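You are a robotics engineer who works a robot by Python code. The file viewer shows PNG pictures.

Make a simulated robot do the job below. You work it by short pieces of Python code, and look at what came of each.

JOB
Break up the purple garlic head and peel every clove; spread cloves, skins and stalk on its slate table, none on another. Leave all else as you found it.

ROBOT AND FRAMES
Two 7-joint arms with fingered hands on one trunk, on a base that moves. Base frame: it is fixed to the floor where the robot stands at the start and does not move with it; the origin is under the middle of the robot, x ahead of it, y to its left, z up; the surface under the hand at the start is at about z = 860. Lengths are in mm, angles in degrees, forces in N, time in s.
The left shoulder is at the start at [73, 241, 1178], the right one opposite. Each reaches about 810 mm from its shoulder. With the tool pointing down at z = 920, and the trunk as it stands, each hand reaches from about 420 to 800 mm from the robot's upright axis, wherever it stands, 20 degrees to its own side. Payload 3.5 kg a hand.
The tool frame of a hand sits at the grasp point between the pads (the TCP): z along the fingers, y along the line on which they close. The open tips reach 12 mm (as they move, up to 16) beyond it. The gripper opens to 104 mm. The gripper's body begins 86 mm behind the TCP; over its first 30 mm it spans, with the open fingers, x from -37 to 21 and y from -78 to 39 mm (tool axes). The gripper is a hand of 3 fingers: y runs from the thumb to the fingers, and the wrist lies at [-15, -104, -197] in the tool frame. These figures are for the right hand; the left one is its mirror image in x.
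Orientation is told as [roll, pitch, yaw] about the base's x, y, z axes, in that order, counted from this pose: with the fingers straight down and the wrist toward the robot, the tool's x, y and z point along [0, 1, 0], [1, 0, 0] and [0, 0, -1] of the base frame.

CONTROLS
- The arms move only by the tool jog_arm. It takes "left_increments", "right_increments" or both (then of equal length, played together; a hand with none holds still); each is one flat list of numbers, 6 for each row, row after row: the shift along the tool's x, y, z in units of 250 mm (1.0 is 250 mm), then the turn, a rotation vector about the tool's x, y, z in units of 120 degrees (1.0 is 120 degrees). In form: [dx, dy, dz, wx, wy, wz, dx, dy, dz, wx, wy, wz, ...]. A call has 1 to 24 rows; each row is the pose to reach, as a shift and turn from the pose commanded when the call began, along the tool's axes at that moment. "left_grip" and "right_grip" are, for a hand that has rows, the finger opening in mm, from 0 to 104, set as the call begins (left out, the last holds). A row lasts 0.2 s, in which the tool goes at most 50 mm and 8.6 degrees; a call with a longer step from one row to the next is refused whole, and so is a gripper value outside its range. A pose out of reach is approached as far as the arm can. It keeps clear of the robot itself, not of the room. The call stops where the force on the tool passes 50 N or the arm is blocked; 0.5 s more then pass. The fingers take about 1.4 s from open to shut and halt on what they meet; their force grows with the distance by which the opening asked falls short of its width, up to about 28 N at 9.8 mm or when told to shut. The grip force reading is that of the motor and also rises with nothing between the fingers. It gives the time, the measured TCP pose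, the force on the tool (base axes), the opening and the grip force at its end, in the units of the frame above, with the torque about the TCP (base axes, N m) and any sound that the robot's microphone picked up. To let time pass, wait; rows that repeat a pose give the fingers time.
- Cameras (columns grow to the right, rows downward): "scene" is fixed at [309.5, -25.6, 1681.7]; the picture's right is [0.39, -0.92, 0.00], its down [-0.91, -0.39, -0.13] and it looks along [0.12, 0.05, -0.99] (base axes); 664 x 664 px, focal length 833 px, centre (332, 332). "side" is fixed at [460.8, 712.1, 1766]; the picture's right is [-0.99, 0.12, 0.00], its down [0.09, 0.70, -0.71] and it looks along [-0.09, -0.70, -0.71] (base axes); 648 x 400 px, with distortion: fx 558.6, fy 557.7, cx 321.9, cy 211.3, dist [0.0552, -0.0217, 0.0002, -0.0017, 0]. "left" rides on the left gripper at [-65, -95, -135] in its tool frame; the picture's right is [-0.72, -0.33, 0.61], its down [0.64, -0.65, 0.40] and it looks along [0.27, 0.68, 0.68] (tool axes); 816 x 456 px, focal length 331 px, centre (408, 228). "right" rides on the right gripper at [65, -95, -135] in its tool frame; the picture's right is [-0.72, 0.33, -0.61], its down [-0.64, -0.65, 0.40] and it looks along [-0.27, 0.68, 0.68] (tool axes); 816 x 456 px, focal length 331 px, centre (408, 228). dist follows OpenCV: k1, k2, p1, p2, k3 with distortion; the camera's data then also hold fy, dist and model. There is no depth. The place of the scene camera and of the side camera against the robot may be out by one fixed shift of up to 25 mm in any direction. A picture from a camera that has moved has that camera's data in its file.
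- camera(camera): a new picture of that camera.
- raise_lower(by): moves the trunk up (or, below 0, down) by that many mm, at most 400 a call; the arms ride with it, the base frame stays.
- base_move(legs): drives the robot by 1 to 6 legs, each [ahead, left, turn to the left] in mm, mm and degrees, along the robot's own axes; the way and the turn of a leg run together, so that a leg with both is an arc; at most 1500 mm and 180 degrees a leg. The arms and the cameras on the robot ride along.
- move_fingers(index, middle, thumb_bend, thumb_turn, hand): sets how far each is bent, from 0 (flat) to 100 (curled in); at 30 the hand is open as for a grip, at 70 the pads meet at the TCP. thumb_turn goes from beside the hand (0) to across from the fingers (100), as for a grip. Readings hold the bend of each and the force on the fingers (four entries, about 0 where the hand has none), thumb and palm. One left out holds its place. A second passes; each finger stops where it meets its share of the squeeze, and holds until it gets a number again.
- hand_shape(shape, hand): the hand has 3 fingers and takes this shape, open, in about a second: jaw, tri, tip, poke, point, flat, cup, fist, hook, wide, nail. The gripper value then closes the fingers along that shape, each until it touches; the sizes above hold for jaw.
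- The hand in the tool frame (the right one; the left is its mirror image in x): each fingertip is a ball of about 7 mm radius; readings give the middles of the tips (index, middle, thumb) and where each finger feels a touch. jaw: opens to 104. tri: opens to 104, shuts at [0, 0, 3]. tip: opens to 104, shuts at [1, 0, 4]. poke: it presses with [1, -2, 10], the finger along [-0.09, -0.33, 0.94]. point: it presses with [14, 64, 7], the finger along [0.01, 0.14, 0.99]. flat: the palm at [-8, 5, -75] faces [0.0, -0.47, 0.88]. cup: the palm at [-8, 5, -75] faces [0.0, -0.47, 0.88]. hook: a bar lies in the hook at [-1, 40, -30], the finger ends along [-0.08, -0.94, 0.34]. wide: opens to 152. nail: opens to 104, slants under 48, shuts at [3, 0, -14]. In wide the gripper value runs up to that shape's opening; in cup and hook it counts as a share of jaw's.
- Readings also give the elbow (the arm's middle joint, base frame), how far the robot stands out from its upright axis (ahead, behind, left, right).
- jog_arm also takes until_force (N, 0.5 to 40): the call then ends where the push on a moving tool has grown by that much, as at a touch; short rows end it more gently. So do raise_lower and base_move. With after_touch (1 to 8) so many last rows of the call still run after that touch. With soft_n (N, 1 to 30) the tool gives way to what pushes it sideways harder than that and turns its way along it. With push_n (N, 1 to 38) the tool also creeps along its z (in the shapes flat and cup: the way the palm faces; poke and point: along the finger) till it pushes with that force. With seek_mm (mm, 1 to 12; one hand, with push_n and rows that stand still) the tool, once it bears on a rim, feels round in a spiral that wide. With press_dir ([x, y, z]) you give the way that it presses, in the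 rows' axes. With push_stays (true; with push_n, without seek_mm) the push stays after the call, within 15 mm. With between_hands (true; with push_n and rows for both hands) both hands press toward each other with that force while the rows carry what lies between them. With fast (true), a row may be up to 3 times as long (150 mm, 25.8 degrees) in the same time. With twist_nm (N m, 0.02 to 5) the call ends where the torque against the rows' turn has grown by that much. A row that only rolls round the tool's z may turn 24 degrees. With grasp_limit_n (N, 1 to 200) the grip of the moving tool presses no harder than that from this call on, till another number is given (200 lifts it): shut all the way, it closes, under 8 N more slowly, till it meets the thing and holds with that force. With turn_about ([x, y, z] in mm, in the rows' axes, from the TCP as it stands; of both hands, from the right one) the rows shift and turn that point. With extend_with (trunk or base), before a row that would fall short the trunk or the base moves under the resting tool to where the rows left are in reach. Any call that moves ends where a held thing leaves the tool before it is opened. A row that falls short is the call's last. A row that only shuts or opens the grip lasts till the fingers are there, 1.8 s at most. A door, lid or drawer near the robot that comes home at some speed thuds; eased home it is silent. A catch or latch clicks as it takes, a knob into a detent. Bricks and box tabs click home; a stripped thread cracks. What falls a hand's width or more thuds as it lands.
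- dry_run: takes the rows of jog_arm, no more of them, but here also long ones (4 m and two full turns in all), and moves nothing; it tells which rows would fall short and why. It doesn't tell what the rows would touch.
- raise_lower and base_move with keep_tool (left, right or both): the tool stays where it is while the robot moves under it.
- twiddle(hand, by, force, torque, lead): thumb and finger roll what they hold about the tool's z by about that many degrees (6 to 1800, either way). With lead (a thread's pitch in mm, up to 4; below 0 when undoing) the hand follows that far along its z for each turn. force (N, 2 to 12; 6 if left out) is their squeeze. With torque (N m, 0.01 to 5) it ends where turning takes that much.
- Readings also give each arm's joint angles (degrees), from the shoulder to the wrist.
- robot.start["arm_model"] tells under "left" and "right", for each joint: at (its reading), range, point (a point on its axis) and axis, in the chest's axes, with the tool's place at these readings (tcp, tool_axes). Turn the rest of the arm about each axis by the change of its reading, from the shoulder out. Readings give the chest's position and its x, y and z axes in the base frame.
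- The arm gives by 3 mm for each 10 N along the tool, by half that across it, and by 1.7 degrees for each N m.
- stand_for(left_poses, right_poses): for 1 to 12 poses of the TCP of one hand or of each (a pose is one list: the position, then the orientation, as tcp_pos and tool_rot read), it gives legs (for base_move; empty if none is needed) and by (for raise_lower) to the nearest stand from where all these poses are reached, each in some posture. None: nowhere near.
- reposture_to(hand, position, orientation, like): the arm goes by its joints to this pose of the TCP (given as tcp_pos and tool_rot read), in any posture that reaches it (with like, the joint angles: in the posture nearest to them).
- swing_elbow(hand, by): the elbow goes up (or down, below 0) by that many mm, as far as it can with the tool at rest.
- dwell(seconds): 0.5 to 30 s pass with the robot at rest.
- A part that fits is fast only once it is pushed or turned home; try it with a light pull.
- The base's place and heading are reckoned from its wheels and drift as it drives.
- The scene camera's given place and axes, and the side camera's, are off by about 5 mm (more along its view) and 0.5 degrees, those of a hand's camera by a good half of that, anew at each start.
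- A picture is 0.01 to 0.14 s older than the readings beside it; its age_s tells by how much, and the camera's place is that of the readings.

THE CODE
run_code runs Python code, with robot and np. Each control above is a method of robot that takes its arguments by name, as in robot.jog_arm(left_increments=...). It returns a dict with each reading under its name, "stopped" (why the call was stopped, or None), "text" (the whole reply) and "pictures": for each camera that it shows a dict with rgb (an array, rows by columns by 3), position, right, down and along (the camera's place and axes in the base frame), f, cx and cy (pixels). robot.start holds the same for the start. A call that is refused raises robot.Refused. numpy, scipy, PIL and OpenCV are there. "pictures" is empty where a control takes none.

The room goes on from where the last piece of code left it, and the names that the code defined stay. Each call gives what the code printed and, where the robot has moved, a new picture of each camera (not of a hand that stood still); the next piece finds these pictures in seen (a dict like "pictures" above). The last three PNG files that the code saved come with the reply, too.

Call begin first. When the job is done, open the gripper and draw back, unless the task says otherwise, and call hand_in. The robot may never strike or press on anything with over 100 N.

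Request:
begin()

```text
The code runs in /workdir/runs/start0.
t: 0.0
left_tcp_pos: [426.0, 238.5, 1086.3]
left_tool_rot: [0.0, 0.1, 0.0]
left_wrist_force: [-0.1, 0.4, 0.7]
left_ft_torque: [0.01, -0.01, -0.04]
left_opening: 103.5
left_grip_force: 0.0
left_shape: jaw
left_bend: [30.0, 30.0, 30.0, 97.0]
left_finger forces: [0.0, 0.1, 0.0, 0.0, 0.0, 0.0]
left_fingertips: [[-6.0, 57.3, 2.6], [10.5, 58.6, 4.3], [0.3, -59.0, 2.2]]
left_joint angles: [71.6, 50.5, -31.0, 136.1, 65.1, -115.1, 60.0]
left_elbow: [263.4, 464.1, 1106.1]
right_tcp_pos: [406.8, -187.2, 1103.5]
right_tool_rot: [-0.1, -0.1, 0.0]
right_wrist_force: [-0.2, 0.0, -0.1]
right_ft_torque: [0.0, 0.01, -0.03]
right_opening: 103.4
right_grip_force: 0.0
right_shape: jaw
right_bend: [30.0, 30.0, 30.0, 97.0]
right_finger forces: [0.1, 0.0, 0.0, 0.1, 0.0, 0.0]
right_fingertips: [[5.7, 58.0, 2.7], [-11.2, 58.8, 3.6], [0.0, -58.6, 2.1]]
right_joint angles: [88.7, 46.2, -47.4, 137.9, 71.8, -115.2, 75.7]
right_elbow: [299.0, -445.8, 1159.3]
trunk travel left (down, up): [-275.0, 479.0]
robot x, y, heading: [1.0, 0.6, 0.2]
stands out: [502.0, 240.0, 537.0, 518.0]
chest position: [53.1, 0.1, 1181.6]
chest axes: [[0.989, 0.0, -0.1482], [0.0, 1.0, 0.0], [0.1482, 0.0, 0.989]]
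at 0 s; pictures: scene, right, left, side
```

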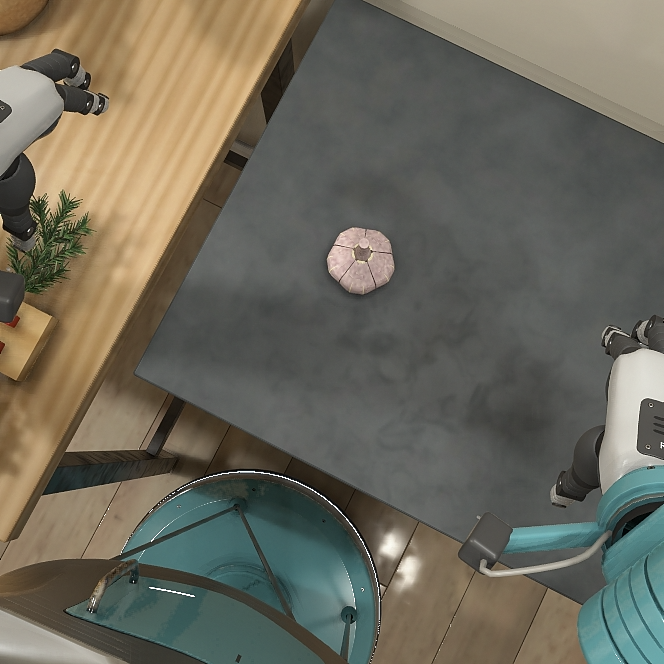

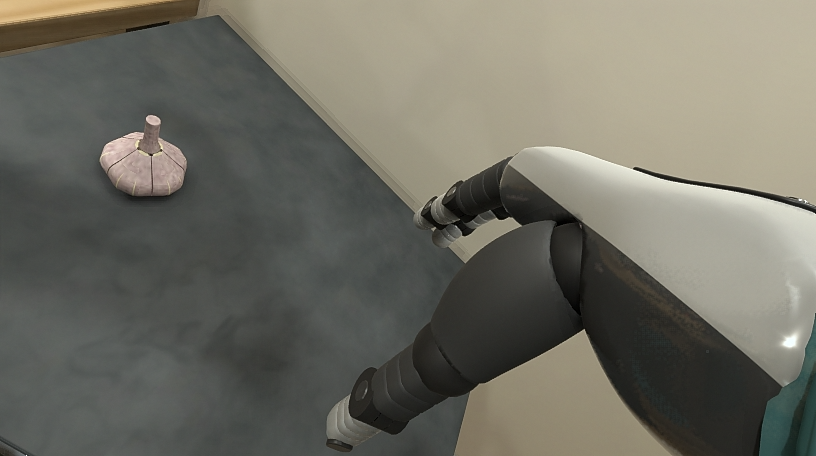

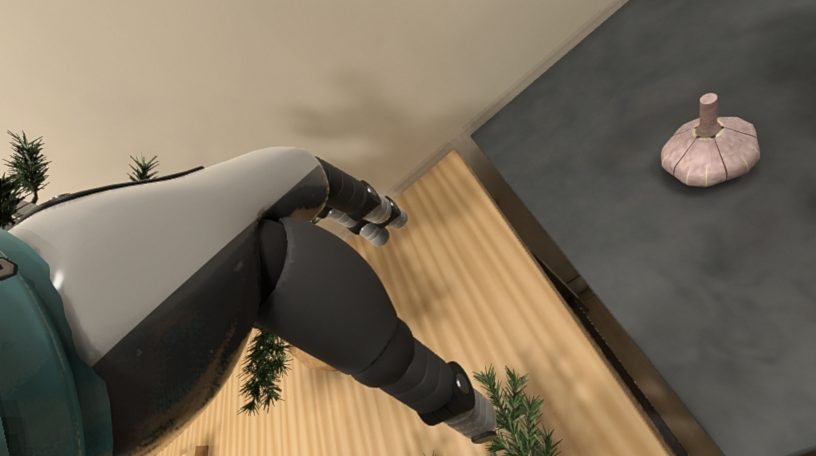

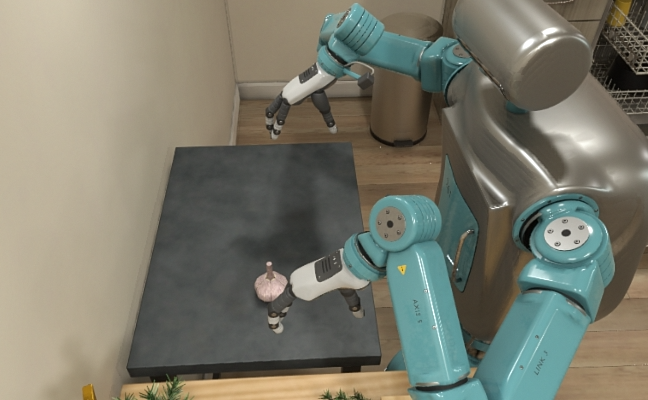

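```python
import numpy as np, cv2, json
from PIL import Image
S=robot.start
print(S.keys())
for k,p in S['pictures'].items():
    print(k,{a:(b if a!='rgb' else b.shape) for a,b in p.items()})
print(S['arm_model'])
def crop(p,cx,cy,r,name,scale=None):
    im=Image.fromarray(p['rgb']).crop((int(cx-r),int(cy-r),int(cx+r),int(cy+r)))
    im=im.resize((800,800),Image.BICUBIC); im.save(name)
crop(S['pictures']['scene'],361,260,50,'a.png')
crop(S['pictures']['right'],143,157,60,'b.png')
crop(S['pictures']['left'],710,142,60,'c.png')
```

```text
dict_keys(['stopped', 'text', 't', 'left_tcp_pos', 'left_tool_rot', 'left_wrist_force', 'left_ft_torque', 'left_opening', 'left_grip_force', 'left_shape', 'left_bend', 'left_finger forces', 'left_fingertips', 'left_joint angles', 'left_elbow', 'right_tcp_pos', 'right_tool_rot', 'right_wrist_force', 'right_ft_torque', 'right_opening', 'right_grip_force', 'right_shape', 'right_bend', 'right_finger forces', 'right_fingertips', 'right_joint angles', 'right_elbow', 'trunk travel left (down, up)', 'robot x, y, heading', 'stands out', 'chest position', 'chest axes', 'pictures', 'arm_model'])
scene {'position': array([ 309.5,  -25.6, 1681.7]), 'right': array([ 0.3886, -0.9214,  0.    ]), 'down': array([-0.913 , -0.3851, -0.1344]), 'along': array([ 0.1239,  0.0522, -0.9909]), 'f': 832.9, 'cx': 332.0, 'cy': 332.0, 'age_s': 0.082, 'rgb': (664, 664, 3)}
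right {'position': array([ 311.4, -123.5, 1239.1]), 'right': array([ 0.3266, -0.7186,  0.614 ]), 'down': array([-0.6525, -0.6414, -0.4035]), 'along': array([ 0.6838, -0.2688, -0.6784]), 'f': 330.9, 'cx': 408.0, 'cy': 228.0, 'age_s': 0.024, 'rgb': (456, 816, 3)}
left {'position': array([ 331.,  175., 1221.]), 'right': array([-0.3263, -0.7194, -0.6132]), 'down': array([-0.6527,  0.6407, -0.4044]), 'along': array([ 0.6838,  0.2683, -0.6785]), 'f': 330.9, 'cx': 408.0, 'cy': 228.0, 'age_s': 0.036, 'rgb': (456, 816, 3)}
side {'position': array([ 460.8,  712.1, 1766. ]), 'right': array([-0.9925,  0.122 ,  0.    ]), 'down': array([ 0.0861,  0.7006, -0.7083]), 'along': array([-0.0864, -0.703 , -0.7059]), 'f': 558.6, 'cx': 321.9, 'cy': 211.3, 'fy': 557.7, 'dist': array([ 0.0552, -0.0217,  0.0002, -0.0017,  0.    ]), 'model': 'radial', 'age_s': 0.055, 'rgb': (400, 648, 3)}
{'left': {'at': [71.61, 50.55, -31.04, 136.14, 65.06, -115.14, 59.98], 'range': [[-66.0, 170.0], [-23.0, 147.0], [-147.0, 147.0], [2.0, 144.0], [-164.0, 164.0], [-115.0, 115.0], [-172.0, 172.0]], 'point': [[20.0, 173.5, 0.0], [20.0, 240.5, 0.0], [74.6, 310.4, -18.1], [220.5, 464.0, -40.7], [247.2, 402.7, 24.8], [249.9, 254.4, 142.4], [289.1, 254.4, 103.8]], 'axis': [[0.0, -1.0, 0.0], [0.3155, 0.0, 0.9489], [-0.603, -0.7722, 0.2005], [0.4651, -0.5444, -0.6981], [-0.0143, 0.7838, -0.6208], [-0.6065, -0.5004, -0.6178], [-0.7136, 0.0, 0.7006]], 'slides': [False, False, False, False, False, False, False], 'tcp': [382.4, 239.3, -37.2], 'tool_axes': [[-0.0001, 1.0, 0.0], [0.9889, 0.0001, 0.1483], [0.1483, 0.0, -0.9889]]}, 'right': {'at': [88.67, 46.23, -47.36, 137.93, 71.83, -115.16, 75.71], 'range': [[-66.0, 170.0], [-23.0, 147.0], [-147.0, 147.0], [2.0, 144.0], [-164.0, 164.0], [-115.0, 115.0], [-172.0, 172.0]], 'point':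 [[20.0, -173.5, 0.0], [20.0, -240.5, 0.0], [82.6, -305.9, -1.5], [244.3, -443.7, 14.3], [256.2, -368.6, 68.9], [228.3, -202.6, 155.5], [267.6, -202.6, 116.9]], 'axis': [[0.0, -1.0, 0.0], [-0.0232, 0.0, -0.9997], [0.6915, -0.7222, -0.0161], [-0.472, -0.4685, 0.7468], [-0.1469, 0.877, 0.4574], [0.6788, -0.2469, 0.6915], [0.7136, 0.0001, -0.7005]], 'slides': [False, False, False, False, False, False, False], 'tcp': [360.9, -187.5, -24.1], 'tool_axes': [[0.0, 1.0, 0.0001], [0.9889, 0.0, 0.1484], [0.1484, 0.0001, -0.9889]]}}
at 0 s; pictures: a.png, b.png, c.png
```

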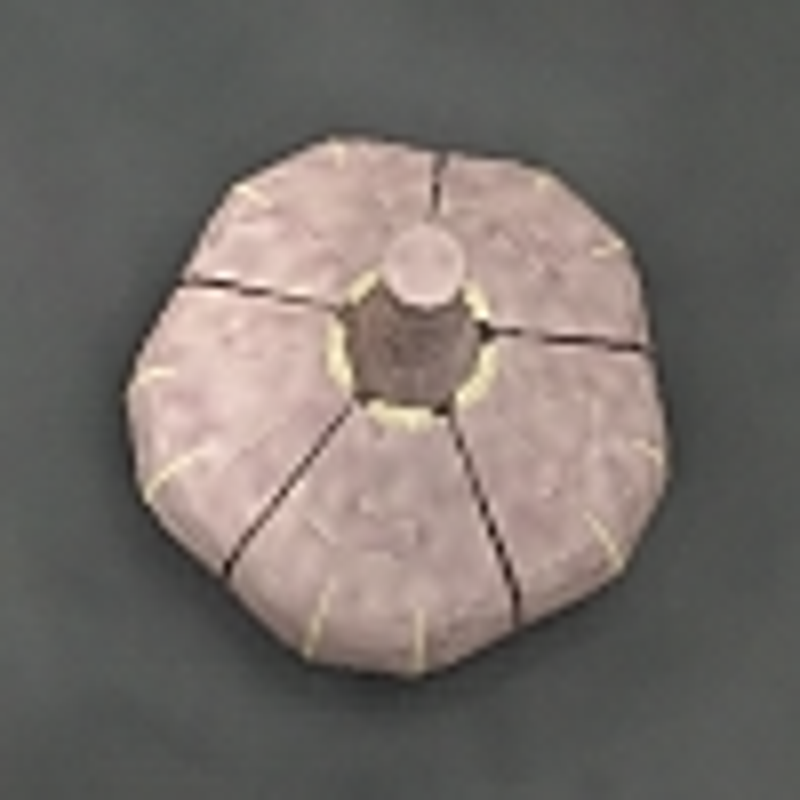

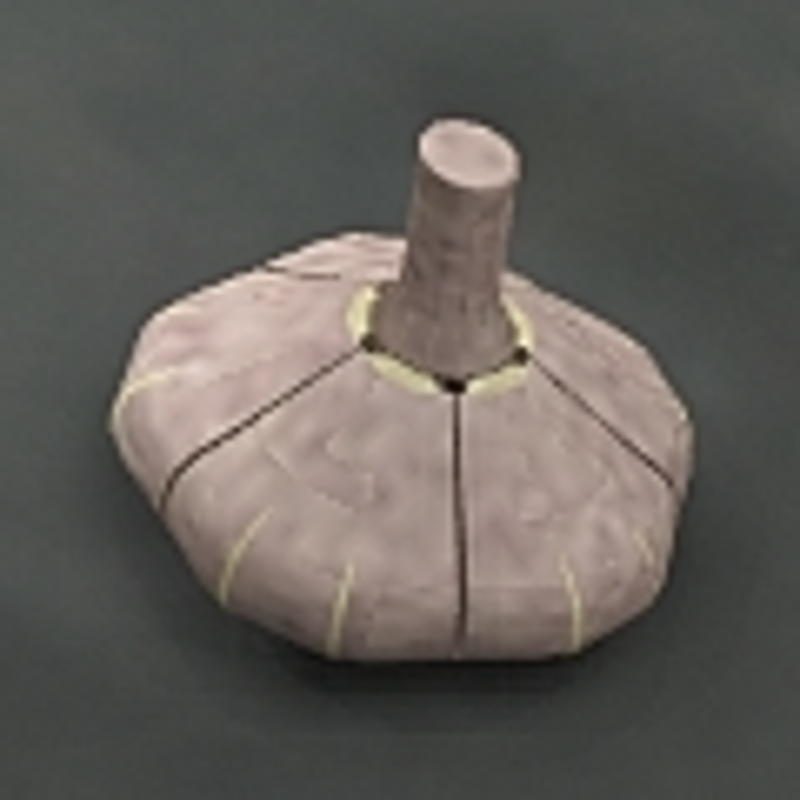

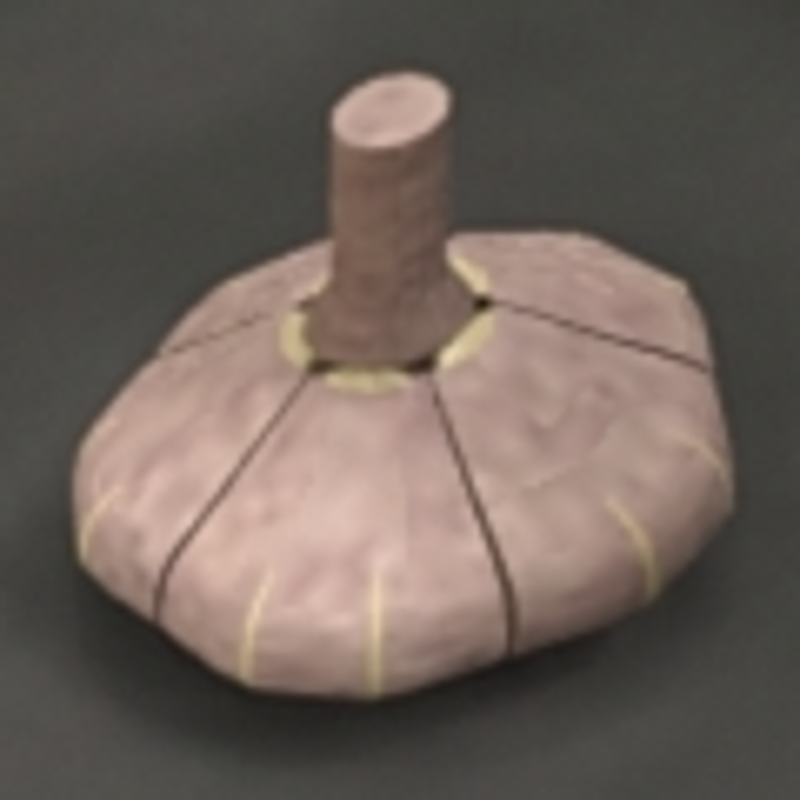

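```python
def ray(p,u,v):
    if 'dist' in p and p.get('dist') is not None:
        K=np.array([[p['f'],0,p['cx']],[0,p.get('fy',p['f']),p['cy']],[0,0,1.]])
        xy=cv2.undistortPoints(np.array([[[u,v]]],float),K,np.array(p['dist'],float))[0,0]
    else:
        xy=((u-p['cx'])/p['f'],(v-p['cy'])/p['f'])
    d=np.array(p['along'])+xy[0]*np.array(p['right'])+xy[1]*np.array(p['down'])
    return np.array(p['position'],float),d/np.linalg.norm(d)
def tri(obs):
    A=np.zeros((3,3));b=np.zeros(3);R=[]
    for p,u,v in obs:
        o,d=ray(p,u,v);M=np.eye(3)-np.outer(d,d);A+=M;b+=M@o;R.append((o,M))
    x=np.linalg.solve(A,b)
    return x.round(1),[round(float(np.linalg.norm(M@(x-o))),1) for o,M in R]
def onz(p,u,v,z):
    o,d=ray(p,u,v);return o+d*(z-o[2])/d[2]
def proj(p,X):
    X=np.array(X,float);d=X-np.array(p['position']);z=d@np.array(p['along'])
    x=d@np.array(p['right'])/z;y=d@np.array(p['down'])/z
    if p.get('dist') is not None:
        k=p['dist'];r2=x*x+y*y;s=1+k[0]*r2+k[1]*r2*r2
        x,y=x*s+2*k[2]*x*y+k[3]*(r2+2*x*x),y*s+k[2]*(r2+2*y*y)+2*k[3]*x*y
    return np.array([p['cx']+p['f']*x,p['cy']+p.get('fy',p['f'])*y])
P=S['pictures']
sc=(P['scene'],311+424/8,210+265/8); rr=(P['right'],83+470*.15,97+153*.15); ll=(P['left'],650+392*.15,82+110*.15); ss=(P['side'],269,263.5)
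print('stalk top',tri([rr,ll]),tri([sc,rr,ll]),tri([sc,ss]))
# junction
print('j1',tri([(P['right'],83+368*.15,97+343*.15),(P['left'],650+428*.15,82+365*.15)]), )
print('j1 edge',tri([(P['right'],83+163*.15,97+505*.15),(P['left'],650+512*.15,82+655*.15)]), )
print('far-left corner',tri([(P['right'],219,15),(P['left'],470,135)]), tri([(P['right'],219,15),(P['left'],470,135),(P['side'],127,369)]))
print('near-left corner',tri([(P['scene'],135,372),(P['side'],381,356)]))
for u,v in [(127,369),(381,356),(352,143),(175,147)]:
    print(onz(P['side'],u,v,860))
```

```text
stalk top (array([492.7,  15.6, 951.5]), [0.8, 0.8]) (array([489.4,  16.4, 953.6]), [3.8, 3.3, 1.3]) (array([482.4,  19.3, 944.5]), [5.4, 5.4])
j1 (array([484.3,  18.7, 912.4]), [0.4, 0.4])
j1 edge (array([463.6,  28.2, 877.8]), [1.1, 1.1])
far-left corner (array([763.1, 150.1, 858.5]), [1.4, 1.4]) (array([751.7, 151.7, 861. ]), [8.9, 4.2, 12.8])
near-left corner (array([293.2, 185.9, 849.2]), [6.6, 6.6])
[741.2039059  161.64810941 860.        ]
[288.68302612 193.2647225  860.        ]
[ 240.73349734 -432.31404901  860.        ]
[ 697.57010799 -470.38209451  860.        ]
at 0 s; pictures: none, as the robot has not moved
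```

```python
from scipy.spatial.transform import Rotation as Rot
R0=np.array([[0,1,0],[1,0,0],[0,0,-1.]]).T
def Rof(rpy): return Rot.from_euler('xyz',rpy,degrees=True).as_matrix()@R0
def rpyof(R): return Rot.from_matrix(R@R0.T).as_euler('xyz',degrees=True)
last=dict(S)
LOG=[]
def upd(r):
    global last
    last={**last,**{k:v for k,v in r.items() if k!='pictures'}}
    LOG.append({k:v for k,v in r.items() if k!='pictures'})
    return r
def pose(h): return np.array(last[h+'_tcp_pos'],float),Rof(last[h+'_tool_rot'])
def st(h=None,r=None):
    r=r or last
    for a in ([h] if h else ['left','right']):
        print(a[0].upper(),'t',r.get('t'),'pos',r.get(a+'_tcp_pos'),'rot',r.get(a+'_tool_rot'),'F',r.get(a+'_wrist_force'),'T',r.get(a+'_ft_torque'),'open',r.get(a+'_opening'),'gf',r.get(a+'_grip_force'),'ff',r.get(a+'_finger forces'),'stop',r.get('stopped'))
def rows_to(h,p1,R1=None,step=40,astep=7.5,n=None):
    p0,Ra=pose(h)
    p1=np.array(p1,float) if p1 is not None else p0
    if R1 is None: R1=Ra
    elif np.shape(R1)==(3,): R1=Rof(R1)
    d=Ra.T@(p1-p0); w=Rot.from_matrix(Ra.T@R1).as_rotvec(degrees=True)
    if n is None: n=int(max(1,np.ceil(np.linalg.norm(d)/step),np.ceil(np.linalg.norm(w)/astep)))
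    return [list(d*(i/n)/250)+list(w*(i/n)/120) for i in range(1,n+1)]
def flat(rows): return [float(x) for r in rows for x in r]
def go(h,p1=None,R1=None,step=40,astep=7.5,grip=None,quiet=False,**kw):
    if p1 is None: p1=pose(h)[0]
    if R1 is None: R1=pose(h)[1]
    while True:
        rows=rows_to(h,p1,R1,step,astep)
        more=len(rows)>24
        a={h+'_increments':flat(rows[:24]),**kw}
        if grip is not None: a[h+'_grip']=grip
        r=upd(robot.jog_arm(**a))
        if r['stopped'] or not more: break
    if not quiet: st(h)
    return r
def dry(h,p1,R1=None):
    rows=rows_to(h,p1,R1,n=8)
    r=robot.dry_run(**{h+'_increments':flat(rows)})
    print(h,p1,r['text'])
    return r
dry('right',[500,-80,920],[0,0,0])
dry('right',[492,16,1000],[0,0,60])
dry('right',[492,16,900],[0,0,90])
dry('left',[492,16,900],[0,0,-90])
print(robot.stand_for(right_poses=[[492,16,880,0,0,90],[492,16,880,0,0,0],[492,16,880,0,0,45]],left_poses=[[492,16,880,0,0,-90],[492,16,880,0,0,0]]))
```

```text
right [500, -80, 920] every row is in reach
right fingertips at the last pose, as now bent (base frame): [[558.0, -74.0, 917.0], [559.0, -91.0, 916.0], [441.0, -80.0, 918.0]]
right [492, 16, 1000] every row is in reach
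right fingertips at the last pose, as now bent (base frame): [[516.0, 69.0, 997.0], [531.0, 62.0, 996.0], [462.0, -35.0, 998.0]]
right [492, 16, 900] every row is in reach
right fingertips at the last pose, as now bent (base frame): [[486.0, 74.0, 898.0], [503.0, 75.0, 896.0], [492.0, -43.0, 898.0]]
left [492, 16, 900] every row is in reach
left fingertips at the last pose, as now bent (base frame): [[486.0, -41.0, 898.0], [503.0, -42.0, 897.0], [492.0, 76.0, 899.0]]
{'stopped': None, 'text': 'legs: []\nby: 0.0', 'legs': [], 'by': 0.0, 'pictures': {}}
at 0 s; pictures: scene, side
```

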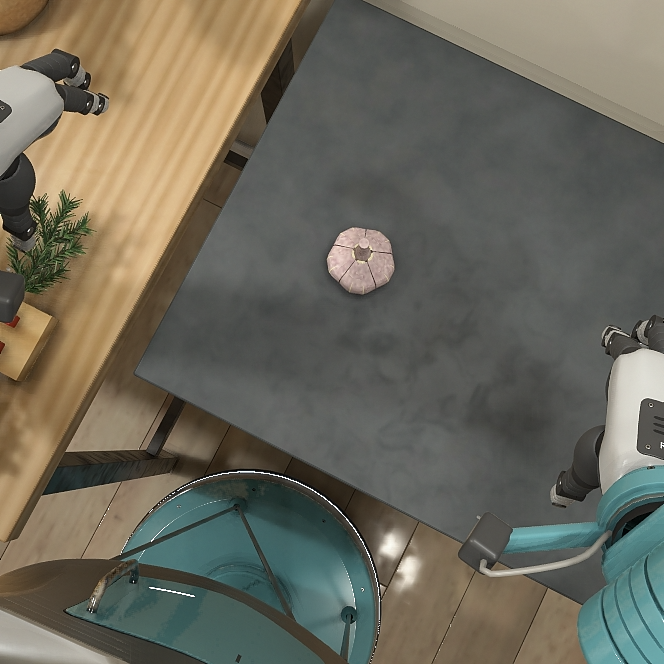

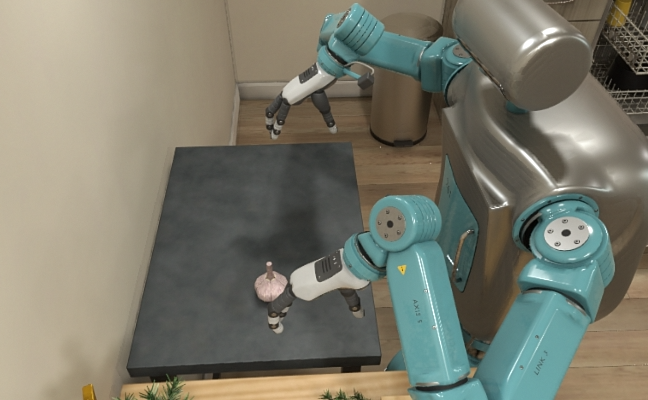

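```python
go('right',[530,-70,960],[0,0,0])
r=robot.camera(camera='right'); pA=r['pictures']['right']
go('right',[530,-70,895],[0,0,0])
r=go('right',[530,-70,855],[0,0,0],step=3,until_force=2)
print(r['text'])
go('right',[530,-70,885],[0,0,0])
r=robot.camera(camera='right'); pB=r['pictures']['right']
u,v=proj(pB,[492,16,900]); print(u,v)
crop(pB,u,v,130,'a.png')
```

```text
R t 1.8 pos [530.0, -69.2, 960.8] rot [-0.2, 0.0, 0.0] F [0.3, 0.1, 0.0] T [-0.02, -0.01, -0.02] open 103.7 gf 0.0 ff [0.0, 0.1, 0.1, 0.1, 0.0, 0.0] stop None
R t 2.7 pos [530.2, -72.3, 893.4] rot [0.2, 0.1, 0.1] F [0.5, 1.4, 0.0] T [-0.02, 0.0, 0.0] open 103.7 gf 0.1 ff [0.1, 0.0, 0.0, 0.1, 0.1, 0.1] stop None
R t 5.1 pos [530.3, -69.3, 872.0] rot [0.4, 0.1, -0.1] F [0.8, -0.6, 1.8] T [-0.04, -0.07, 0.01] open 103.7 gf 0.0 ff [0.1, 0.6, 0.0, 0.0, 0.0, 0.1] stop stopped in row 10 (right hand): the force on the tool changed by as much as was asked; the commanded pose now lies on the row's line, as far along as the tool got
t: 5.1
left_tcp_pos: [425.8, 238.5, 1086.3]
left_tool_rot: [0.0, 0.1, 0.0]
left_wrist_force: [-0.5, 0.1, -0.9]
left_ft_torque: [0.03, -0.04, 0.0]
left_opening: 103.5
left_grip_force: 0.0
left_shape: jaw
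left_bend: [30.0, 30.0, 30.0, 97.0]
left_finger forces: [0.0, 0.0, 0.0, 0.0, 0.1, 0.0]
left_fingertips: [[-6.0, 57.3, 2.6], [10.5, 58.6, 4.3], [0.3, -59.0, 2.2]]
left_joint angles: [71.6, 50.6, -31.0, 136.1, 65.1, -115.1, 60.0]
left_elbow: [264.1, 464.1, 1106.9]
right_tcp_pos: [530.3, -69.3, 872.0]
right_tool_rot: [0.4, 0.1, -0.1]
right_wrist_force: [0.8, -0.6, 1.8]
right_ft_torque: [-0.04, -0.07, 0.01]
right_opening: 103.7
right_grip_force: 0.0
right_shape: jaw
right_bend: [30.0, 30.0, 30.0, 97.0]
right_finger forces: [0.1, 0.6, 0.0, 0.0, 0.0, 0.1]
right_fingertips: [[5.7, 58.0, 2.7], [-11.2, 58.8, 3.6], [0.0, -58.6, 2.1]]
right_touch: [-, [-10.6, 62.2, 11.5], -]
right_joint angles: [76.5, 26.7, -84.1, 104.8, 33.8, -82.6, 79.2]
right_elbow: [336.4, -348.0, 1074.7]
right joints allow a turn about the tool's z of: [120.0, -150.0]
trunk travel left (down, up): [-275.0, 479.0]
robot x, y, heading: [1.0, 0.6, 0.2]
stands out: [606.0, 240.0, 537.0, 409.0]
chest position: [54.2, 0.6, 1180.4]
chest axes: [[0.989, 0.0, -0.1481], [0.0, 1.0, 0.0], [0.1481, 0.0, 0.989]]
stopped in row 10 (right hand): the force on the tool changed by as much as was asked; the commanded pose now lies on the row's line, as far along as the tool got
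R t 5.8 pos [530.3, -70.3, 885.3] rot [0.0, -0.1, 0.0] F [0.3, -0.3, 0.6] T [-0.02, -0.02, 0.03] open 103.7 gf 0.0 ff [0.0, 0.0, 0.0, 0.0, 0.1, 0.1] stop None
210.5525682011078 219.92177782820434
at 6 s; pictures: scene, right, side, a.png
```

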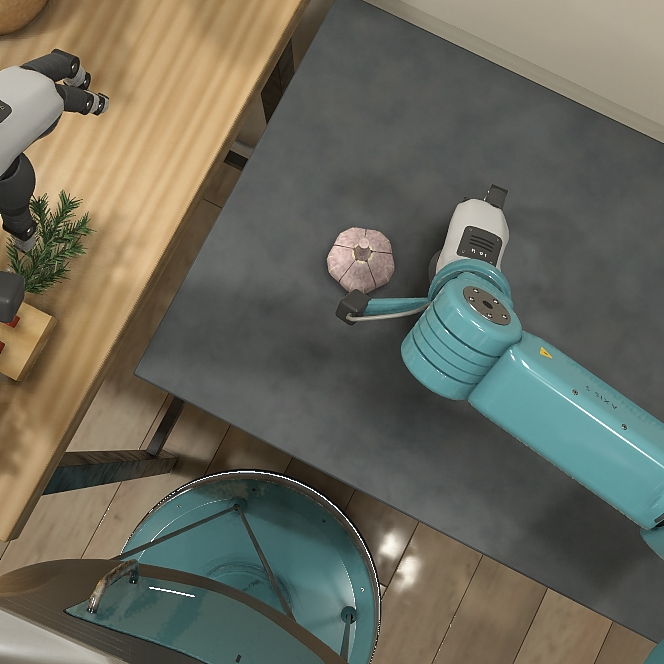

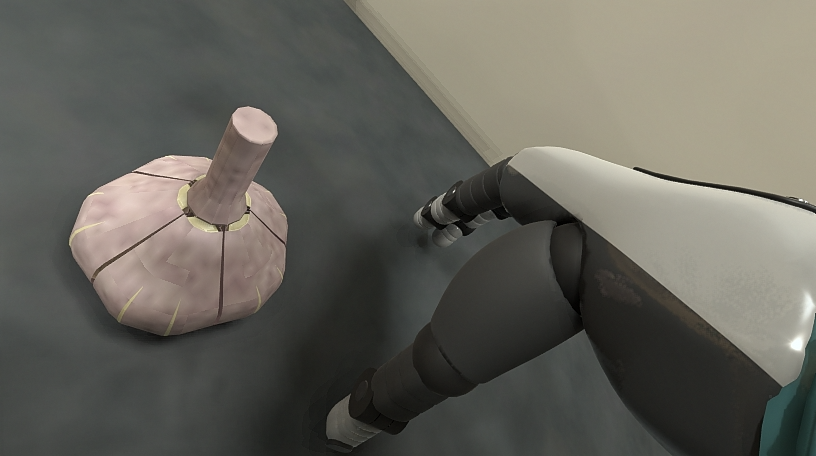

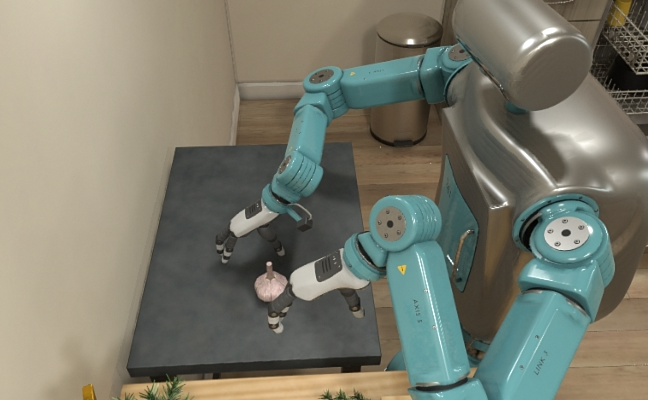

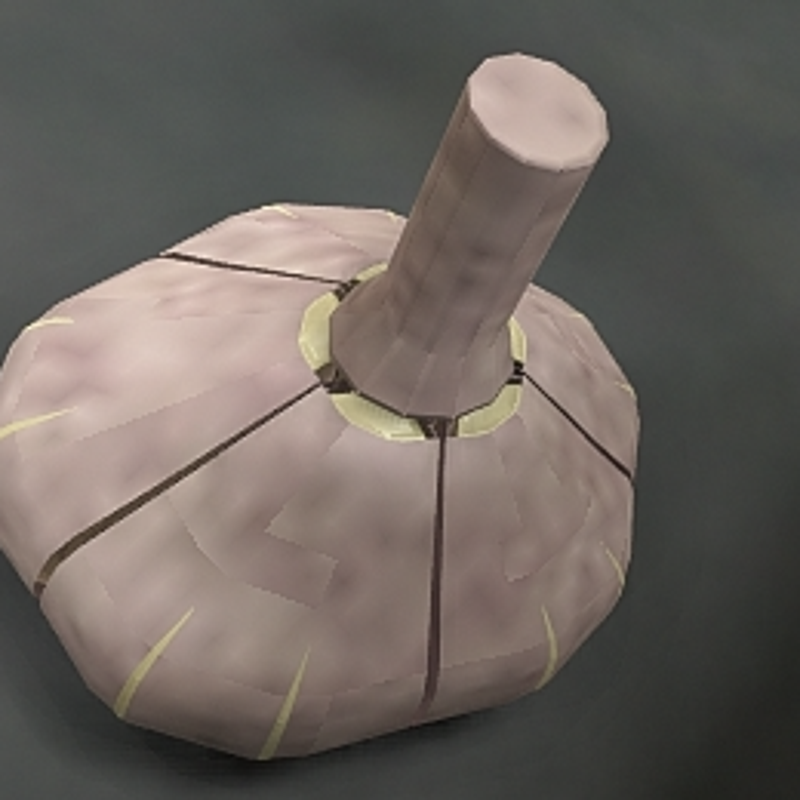

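```python
def crop2(p,cx,cy,r,name,size=900,grid=None):
    x0,y0=int(round(cx-r)),int(round(cy-r))
    im=Image.fromarray(p['rgb']).crop((x0,y0,x0+2*r,y0+2*r)).resize((size,size),Image.BICUBIC)
    a=np.array(im); s=size/(2*r)
    if grid:
        for x in range((x0//grid+1)*grid,x0+2*r,grid):
            X=int((x-x0)*s); cv2.line(a,(X,0),(X,10),(0,255,255),1); cv2.putText(a,str(x),(X-12,24),0,0.4,(0,255,255),1)
        for y in range((y0//grid+1)*grid,y0+2*r,grid):
            Y=int((y-y0)*s); cv2.line(a,(0,Y),(10,Y),(0,255,255),1); cv2.putText(a,str(y),(12,Y+4),0,0.4,(0,255,255),1)
    Image.fromarray(a).save(name)
    print(name,'origin',x0,y0,'scale',s)
    return lambda U,V:(p,x0+U/s,y0+V/s)
u,v=proj(pA,[492,16,900]); fA=crop2(pA,u,v,90,'a.png',grid=20)
fB=crop2(pB,185,220,130,'b.png',grid=20)
```

```text
a.png origin 88 195 scale 5.0
b.png origin 55 90 scale 3.4615384615384617
at 6 s; pictures: a.png, b.png
```

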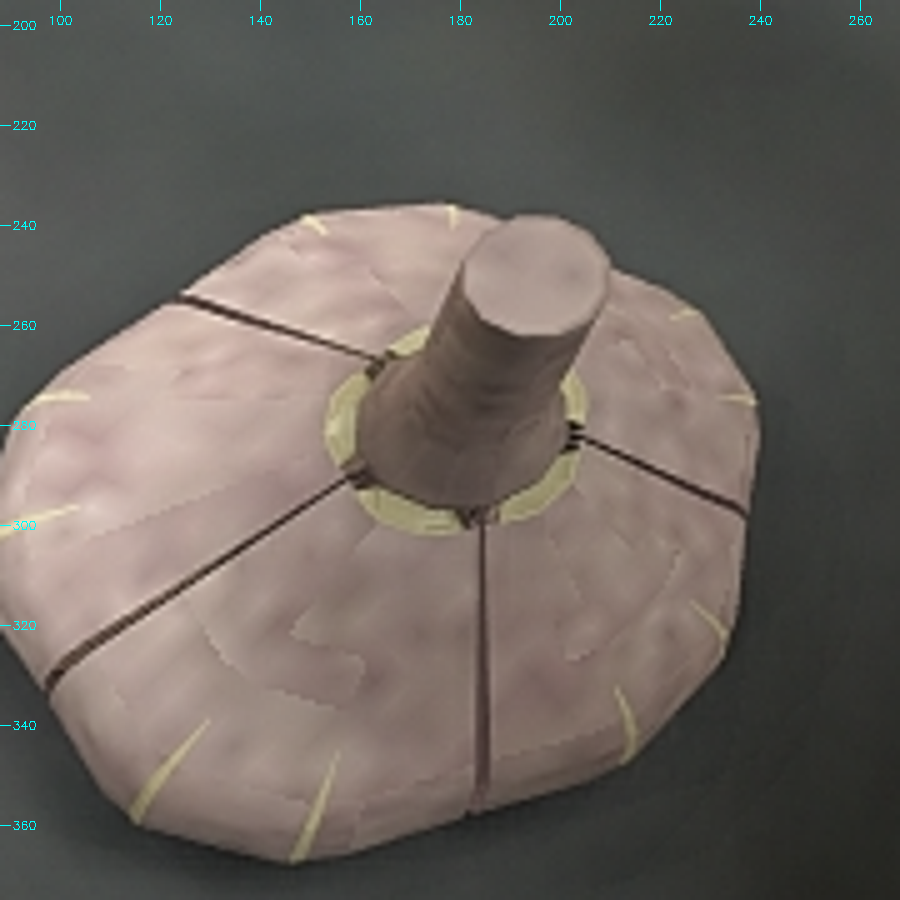

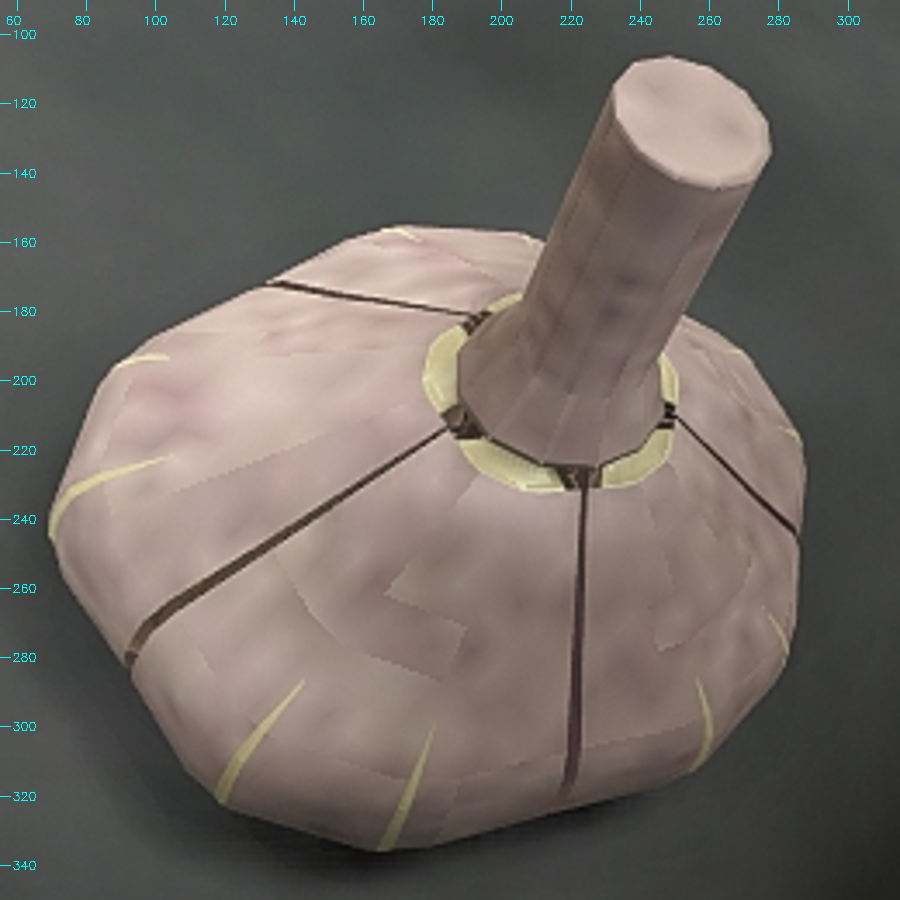

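```python
fR=lambda U,V:(P['right'],83+U*.15,97+V*.15)
fL=lambda U,V:(P['left'],650+U*.15,82+V*.15)
fS=lambda U,V:(P['scene'],311+U/8,210+V/8)
print('stalk top',tri([fA(535,275),fB(692,123),fR(470,153),fL(392,110)]))
print('slit1',tri([fA(207,720),fB(303,682),fR(270,508),fL(607,497)]))
print('slit2',tri([fA(337,752),fB(433,730),fR(352,565),fL(672,432)]))
print('slit0',tri([fA(80,510),fB(172,458),fL(377,565)]))
print('slit-1',tri([fA(90,397),fB(168,357),fL(270,570)]))
print('junction',tri([fA(357,473),fB(460,423),fR(368,343),fL(428,365)]))
print('junction',tri([fA(475,517),fB(580,477),fR(455,385),fL(483,302)]))
print('junction',tri([fA(380,363),fB(478,320),fL(318,366)]))
print('slit1 low',tri([fA(135,820),fB(222,800),fR(222,603)]))
print('slit2 low',tri([fA(297,862),fB(385,850),fR(332,655)]))
```

```text
stalk top (array([491.8,  15.9, 952.4]), [1.0, 0.9, 1.3, 0.6])
slit1 (array([464.5,  14.5, 895.3]), [1.1, 0.6, 1.3, 0.5])
slit2 (array([467.1,   4. , 892.8]), [0.6, 0.7, 0.9, 0.6])
slit0 (array([472.7,  35.1, 897.6]), [1.1, 0.2, 1.0])
slit-1 (array([480.2,  42.1, 897.6]), [0.9, 0.7, 1.1])
junction (array([483.4,  19. , 913.2]), [1.0, 0.6, 1.1, 0.2])
junction (array([486.2,   9.2, 912.3]), [1.4, 0.6, 1.5, 0.3])
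junction (array([491.6,  25. , 913.6]), [0.8, 0.4, 0.4])
slit1 low (array([456.6,  13.6, 879.8]), [0.6, 0.9, 1.3])
slit2 low (array([4.601e+02, 4.000e-01, 8.786e+02]), [0.6, 0.7, 1.2])
at 6 s; pictures: none, as the robot has not moved
```

```python
go('right',[530,-90,960],[0,0,0])
go('right',[520,-150,960],[0,0,20])
go('left',[492,60,1040],[0,0,-60],grip=50)
Rl=Rof([0,0,-60])
G=np.array([492,16,0.])
tgt=G+np.array([0,0,985])-Rl@np.array([2.3,0,0])
go('left',tgt,Rl,step=25)
print(last['left_fingertips'])
```

```text
R t 6.7 pos [527.2, -88.5, 961.8] rot [0.0, -0.2, -0.1] F [0.2, 1.0, -0.5] T [-0.02, 0.01, 0.0] open 103.7 gf 0.0 ff [0.1, 0.1, 0.0, 0.0, 0.1, 0.1] stop None
R t 7.8 pos [521.4, -151.6, 959.9] rot [0.0, 0.0, 19.9] F [-0.4, 0.7, -0.1] T [-0.03, -0.02, 0.01] open 103.7 gf 0.1 ff [0.1, 0.1, 0.1, 0.1, 0.1, 0.0] stop None
L t 10.1 pos [492.2, 61.5, 1042.3] rot [0.0, 0.2, -60.2] F [-0.7, 0.8, 0.1] T [0.01, 0.03, 0.02] open 49.9 gf 0.0 ff [0.1, 0.0, 0.0, 0.0, 0.0, 0.0] stop None
L t 11.3 pos [489.3, 12.6, 983.0] rot [0.0, -0.3, -59.7] F [0.1, -0.5, 0.0] T [0.0, -0.02, 0.0] open 49.9 gf 0.0 ff [0.1, 0.0, 0.0, 0.0, 0.0, 0.1] stop None
[[-5.7, 31.4, 3.6], [11.8, 32.0, 4.3], [-0.5, -32.8, 2.9]]
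at 11 s; pictures: scene, right, left, side
```

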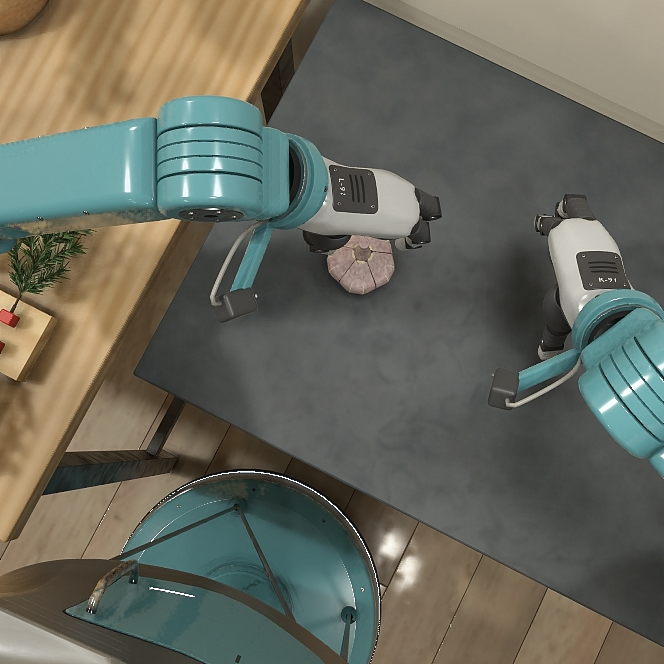

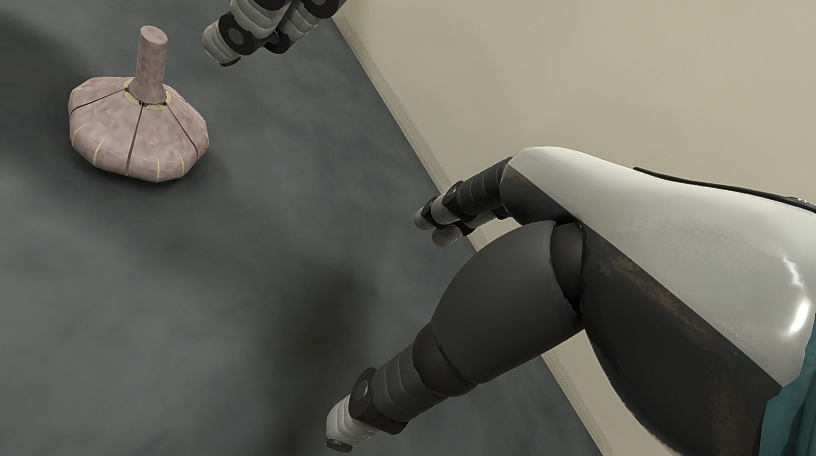

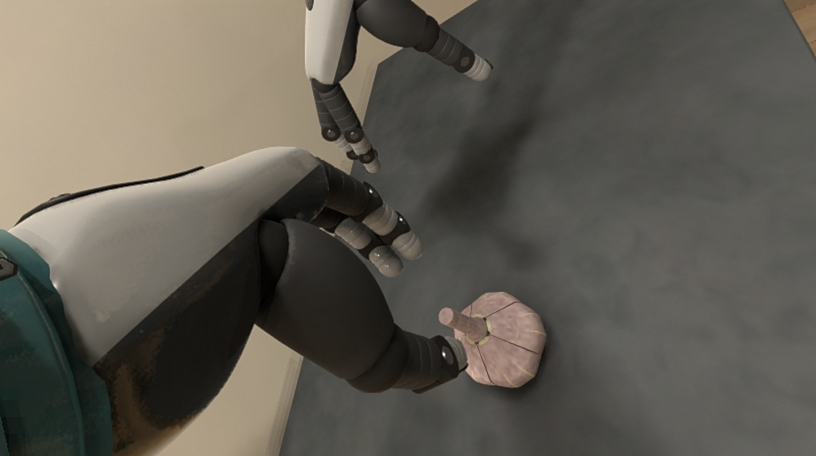

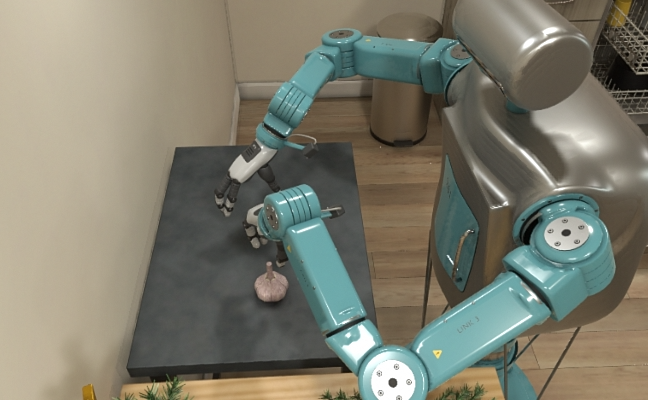

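```python
cmd={}
def meas(h): return np.array(last[h+'_tcp_pos'],float),Rof(last[h+'_tool_rot'])
def sync(*hs,t=0.5):
    upd(robot.dwell(seconds=t))
    for h in (hs or ('left','right')): cmd[h]=meas(h)
def pose(h): return cmd[h]
def apply_row(h,row,base=None):
    p0,Ra=base or cmd[h]
    return p0+Ra@(np.array(row[:3])*250), Ra@Rot.from_rotvec(np.array(row[3:])*120,degrees=True).as_matrix()
def jog(rowsd,**kw):
    a={h+'_increments':flat(rows) for h,rows in rowsd.items()}
    r=upd(robot.jog_arm(**a,**kw))
    for h,rows in rowsd.items():
        if r['stopped'] or 'push_n' in kw or 'soft_n' in kw: cmd[h]=meas(h)
        else: cmd[h]=apply_row(h,rows[-1])
    ex=[l for l in r['text'].split('\n') if (':' not in l or any(w in l.lower() for w in ['sound','heard','short','click','crack','thud','left the'])) and l.strip()]
    if ex and not r['stopped']: print('   NOTE',ex)
    return r
def go(h,p1=None,R1=None,step=40,astep=7.5,grip=None,quiet=False,hold=0,**kw):
    if p1 is None: p1=pose(h)[0]
    if R1 is None: R1=pose(h)[1]
    while True:
        rows=rows_to(h,p1,R1,step,astep)
        rows=rows+[rows[-1]]*hold
        more=len(rows)>24
        a=dict(kw)
        if grip is not None: a[h+'_grip']=grip
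        r=jog({h:rows[:24]},**a)
        if r['stopped'] or not more: break
    if not quiet: st(h)
    return r
def rel(h,d,**kw): return go(h,cmd[h][0]+np.array(d,float),None,**kw)
def grip(h,w,lim=None,n=1,**kw):
    if lim is not None: kw['grasp_limit_n']=lim
    r=jog({h:[[0]*6]*n},**{h+'_grip':w},**kw); st(h); print('   tips',r.get(h+'_fingertips'),'touch',r.get(h+'_touch'))
    return r
def cam(c): return robot.camera(camera=c)['pictures'][c]
def look(c,X,r,name,size=800,grid=None):
    p=cam(c);u,v=proj(p,X); return crop2(p,u,v,r,name,size,grid)
sync()
print(cmd)
tgt=G+np.array([0,0,932])-Rl@np.array([2.6,0,0])
go('left',tgt,Rl,step=15,hold=1)
f1=look('left',[492,16,920],110,'a.png')
r=grip('left',0,lim=12,n=3)
f2=look('left',[492,16,920],110,'b.png')
f3=look('right',[492,16,920],110,'c.png')
```

```text
{'left': (array([489.4,  12.6, 982.9]), array([[ 0.86339555,  0.50452071,  0.00264169],
       [ 0.50452762, -0.86338372, -0.00452071],
       [ 0.        ,  0.00523596, -0.99998629]])), 'right': (array([ 521.6, -151.8,  959.6]), array([[-3.45297673e-01,  9.38493023e-01, -6.02658741e-04],
       [ 9.38491593e-01,  3.45298199e-01,  1.63797849e-03],
       [ 1.74532837e-03,  0.00000000e+00, -9.99998477e-01]]))}
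L t 13.0 pos [489.4, 18.2, 933.5] rot [-0.1, 0.1, -60.1] F [-0.5, 0.0, -0.1] T [0.0, -0.01, 0.02] open 49.9 gf 0.0 ff [0.0, 0.1, 0.0, 0.0, 0.0, 0.1] stop None
a.png origin 317 187 scale 3.6363636363636362
L t 15.8 pos [489.3, 18.1, 933.5] rot [-0.1, 0.1, -60.1] F [-0.2, -0.1, -0.2] T [0.05, 0.0, 0.01] open 3.0 gf 7.9 ff [4.9, 5.4, 0.0, 0.0, 6.1, 0.0] stop None
   tips [[-6.1, 4.3, 2.4], [11.5, 8.0, 4.5], [-0.8, -9.9, 2.9]] touch [[-1.3, 3.8, 2.9], [7.7, 4.2, 3.6], [1.4, -4.6, 2.8]]
b.png origin 317 187 scale 3.6363636363636362
c.png origin 37 -27 scale 3.6363636363636362
at 16 s; pictures: scene, left, side, a.png, b.png, c.png
```

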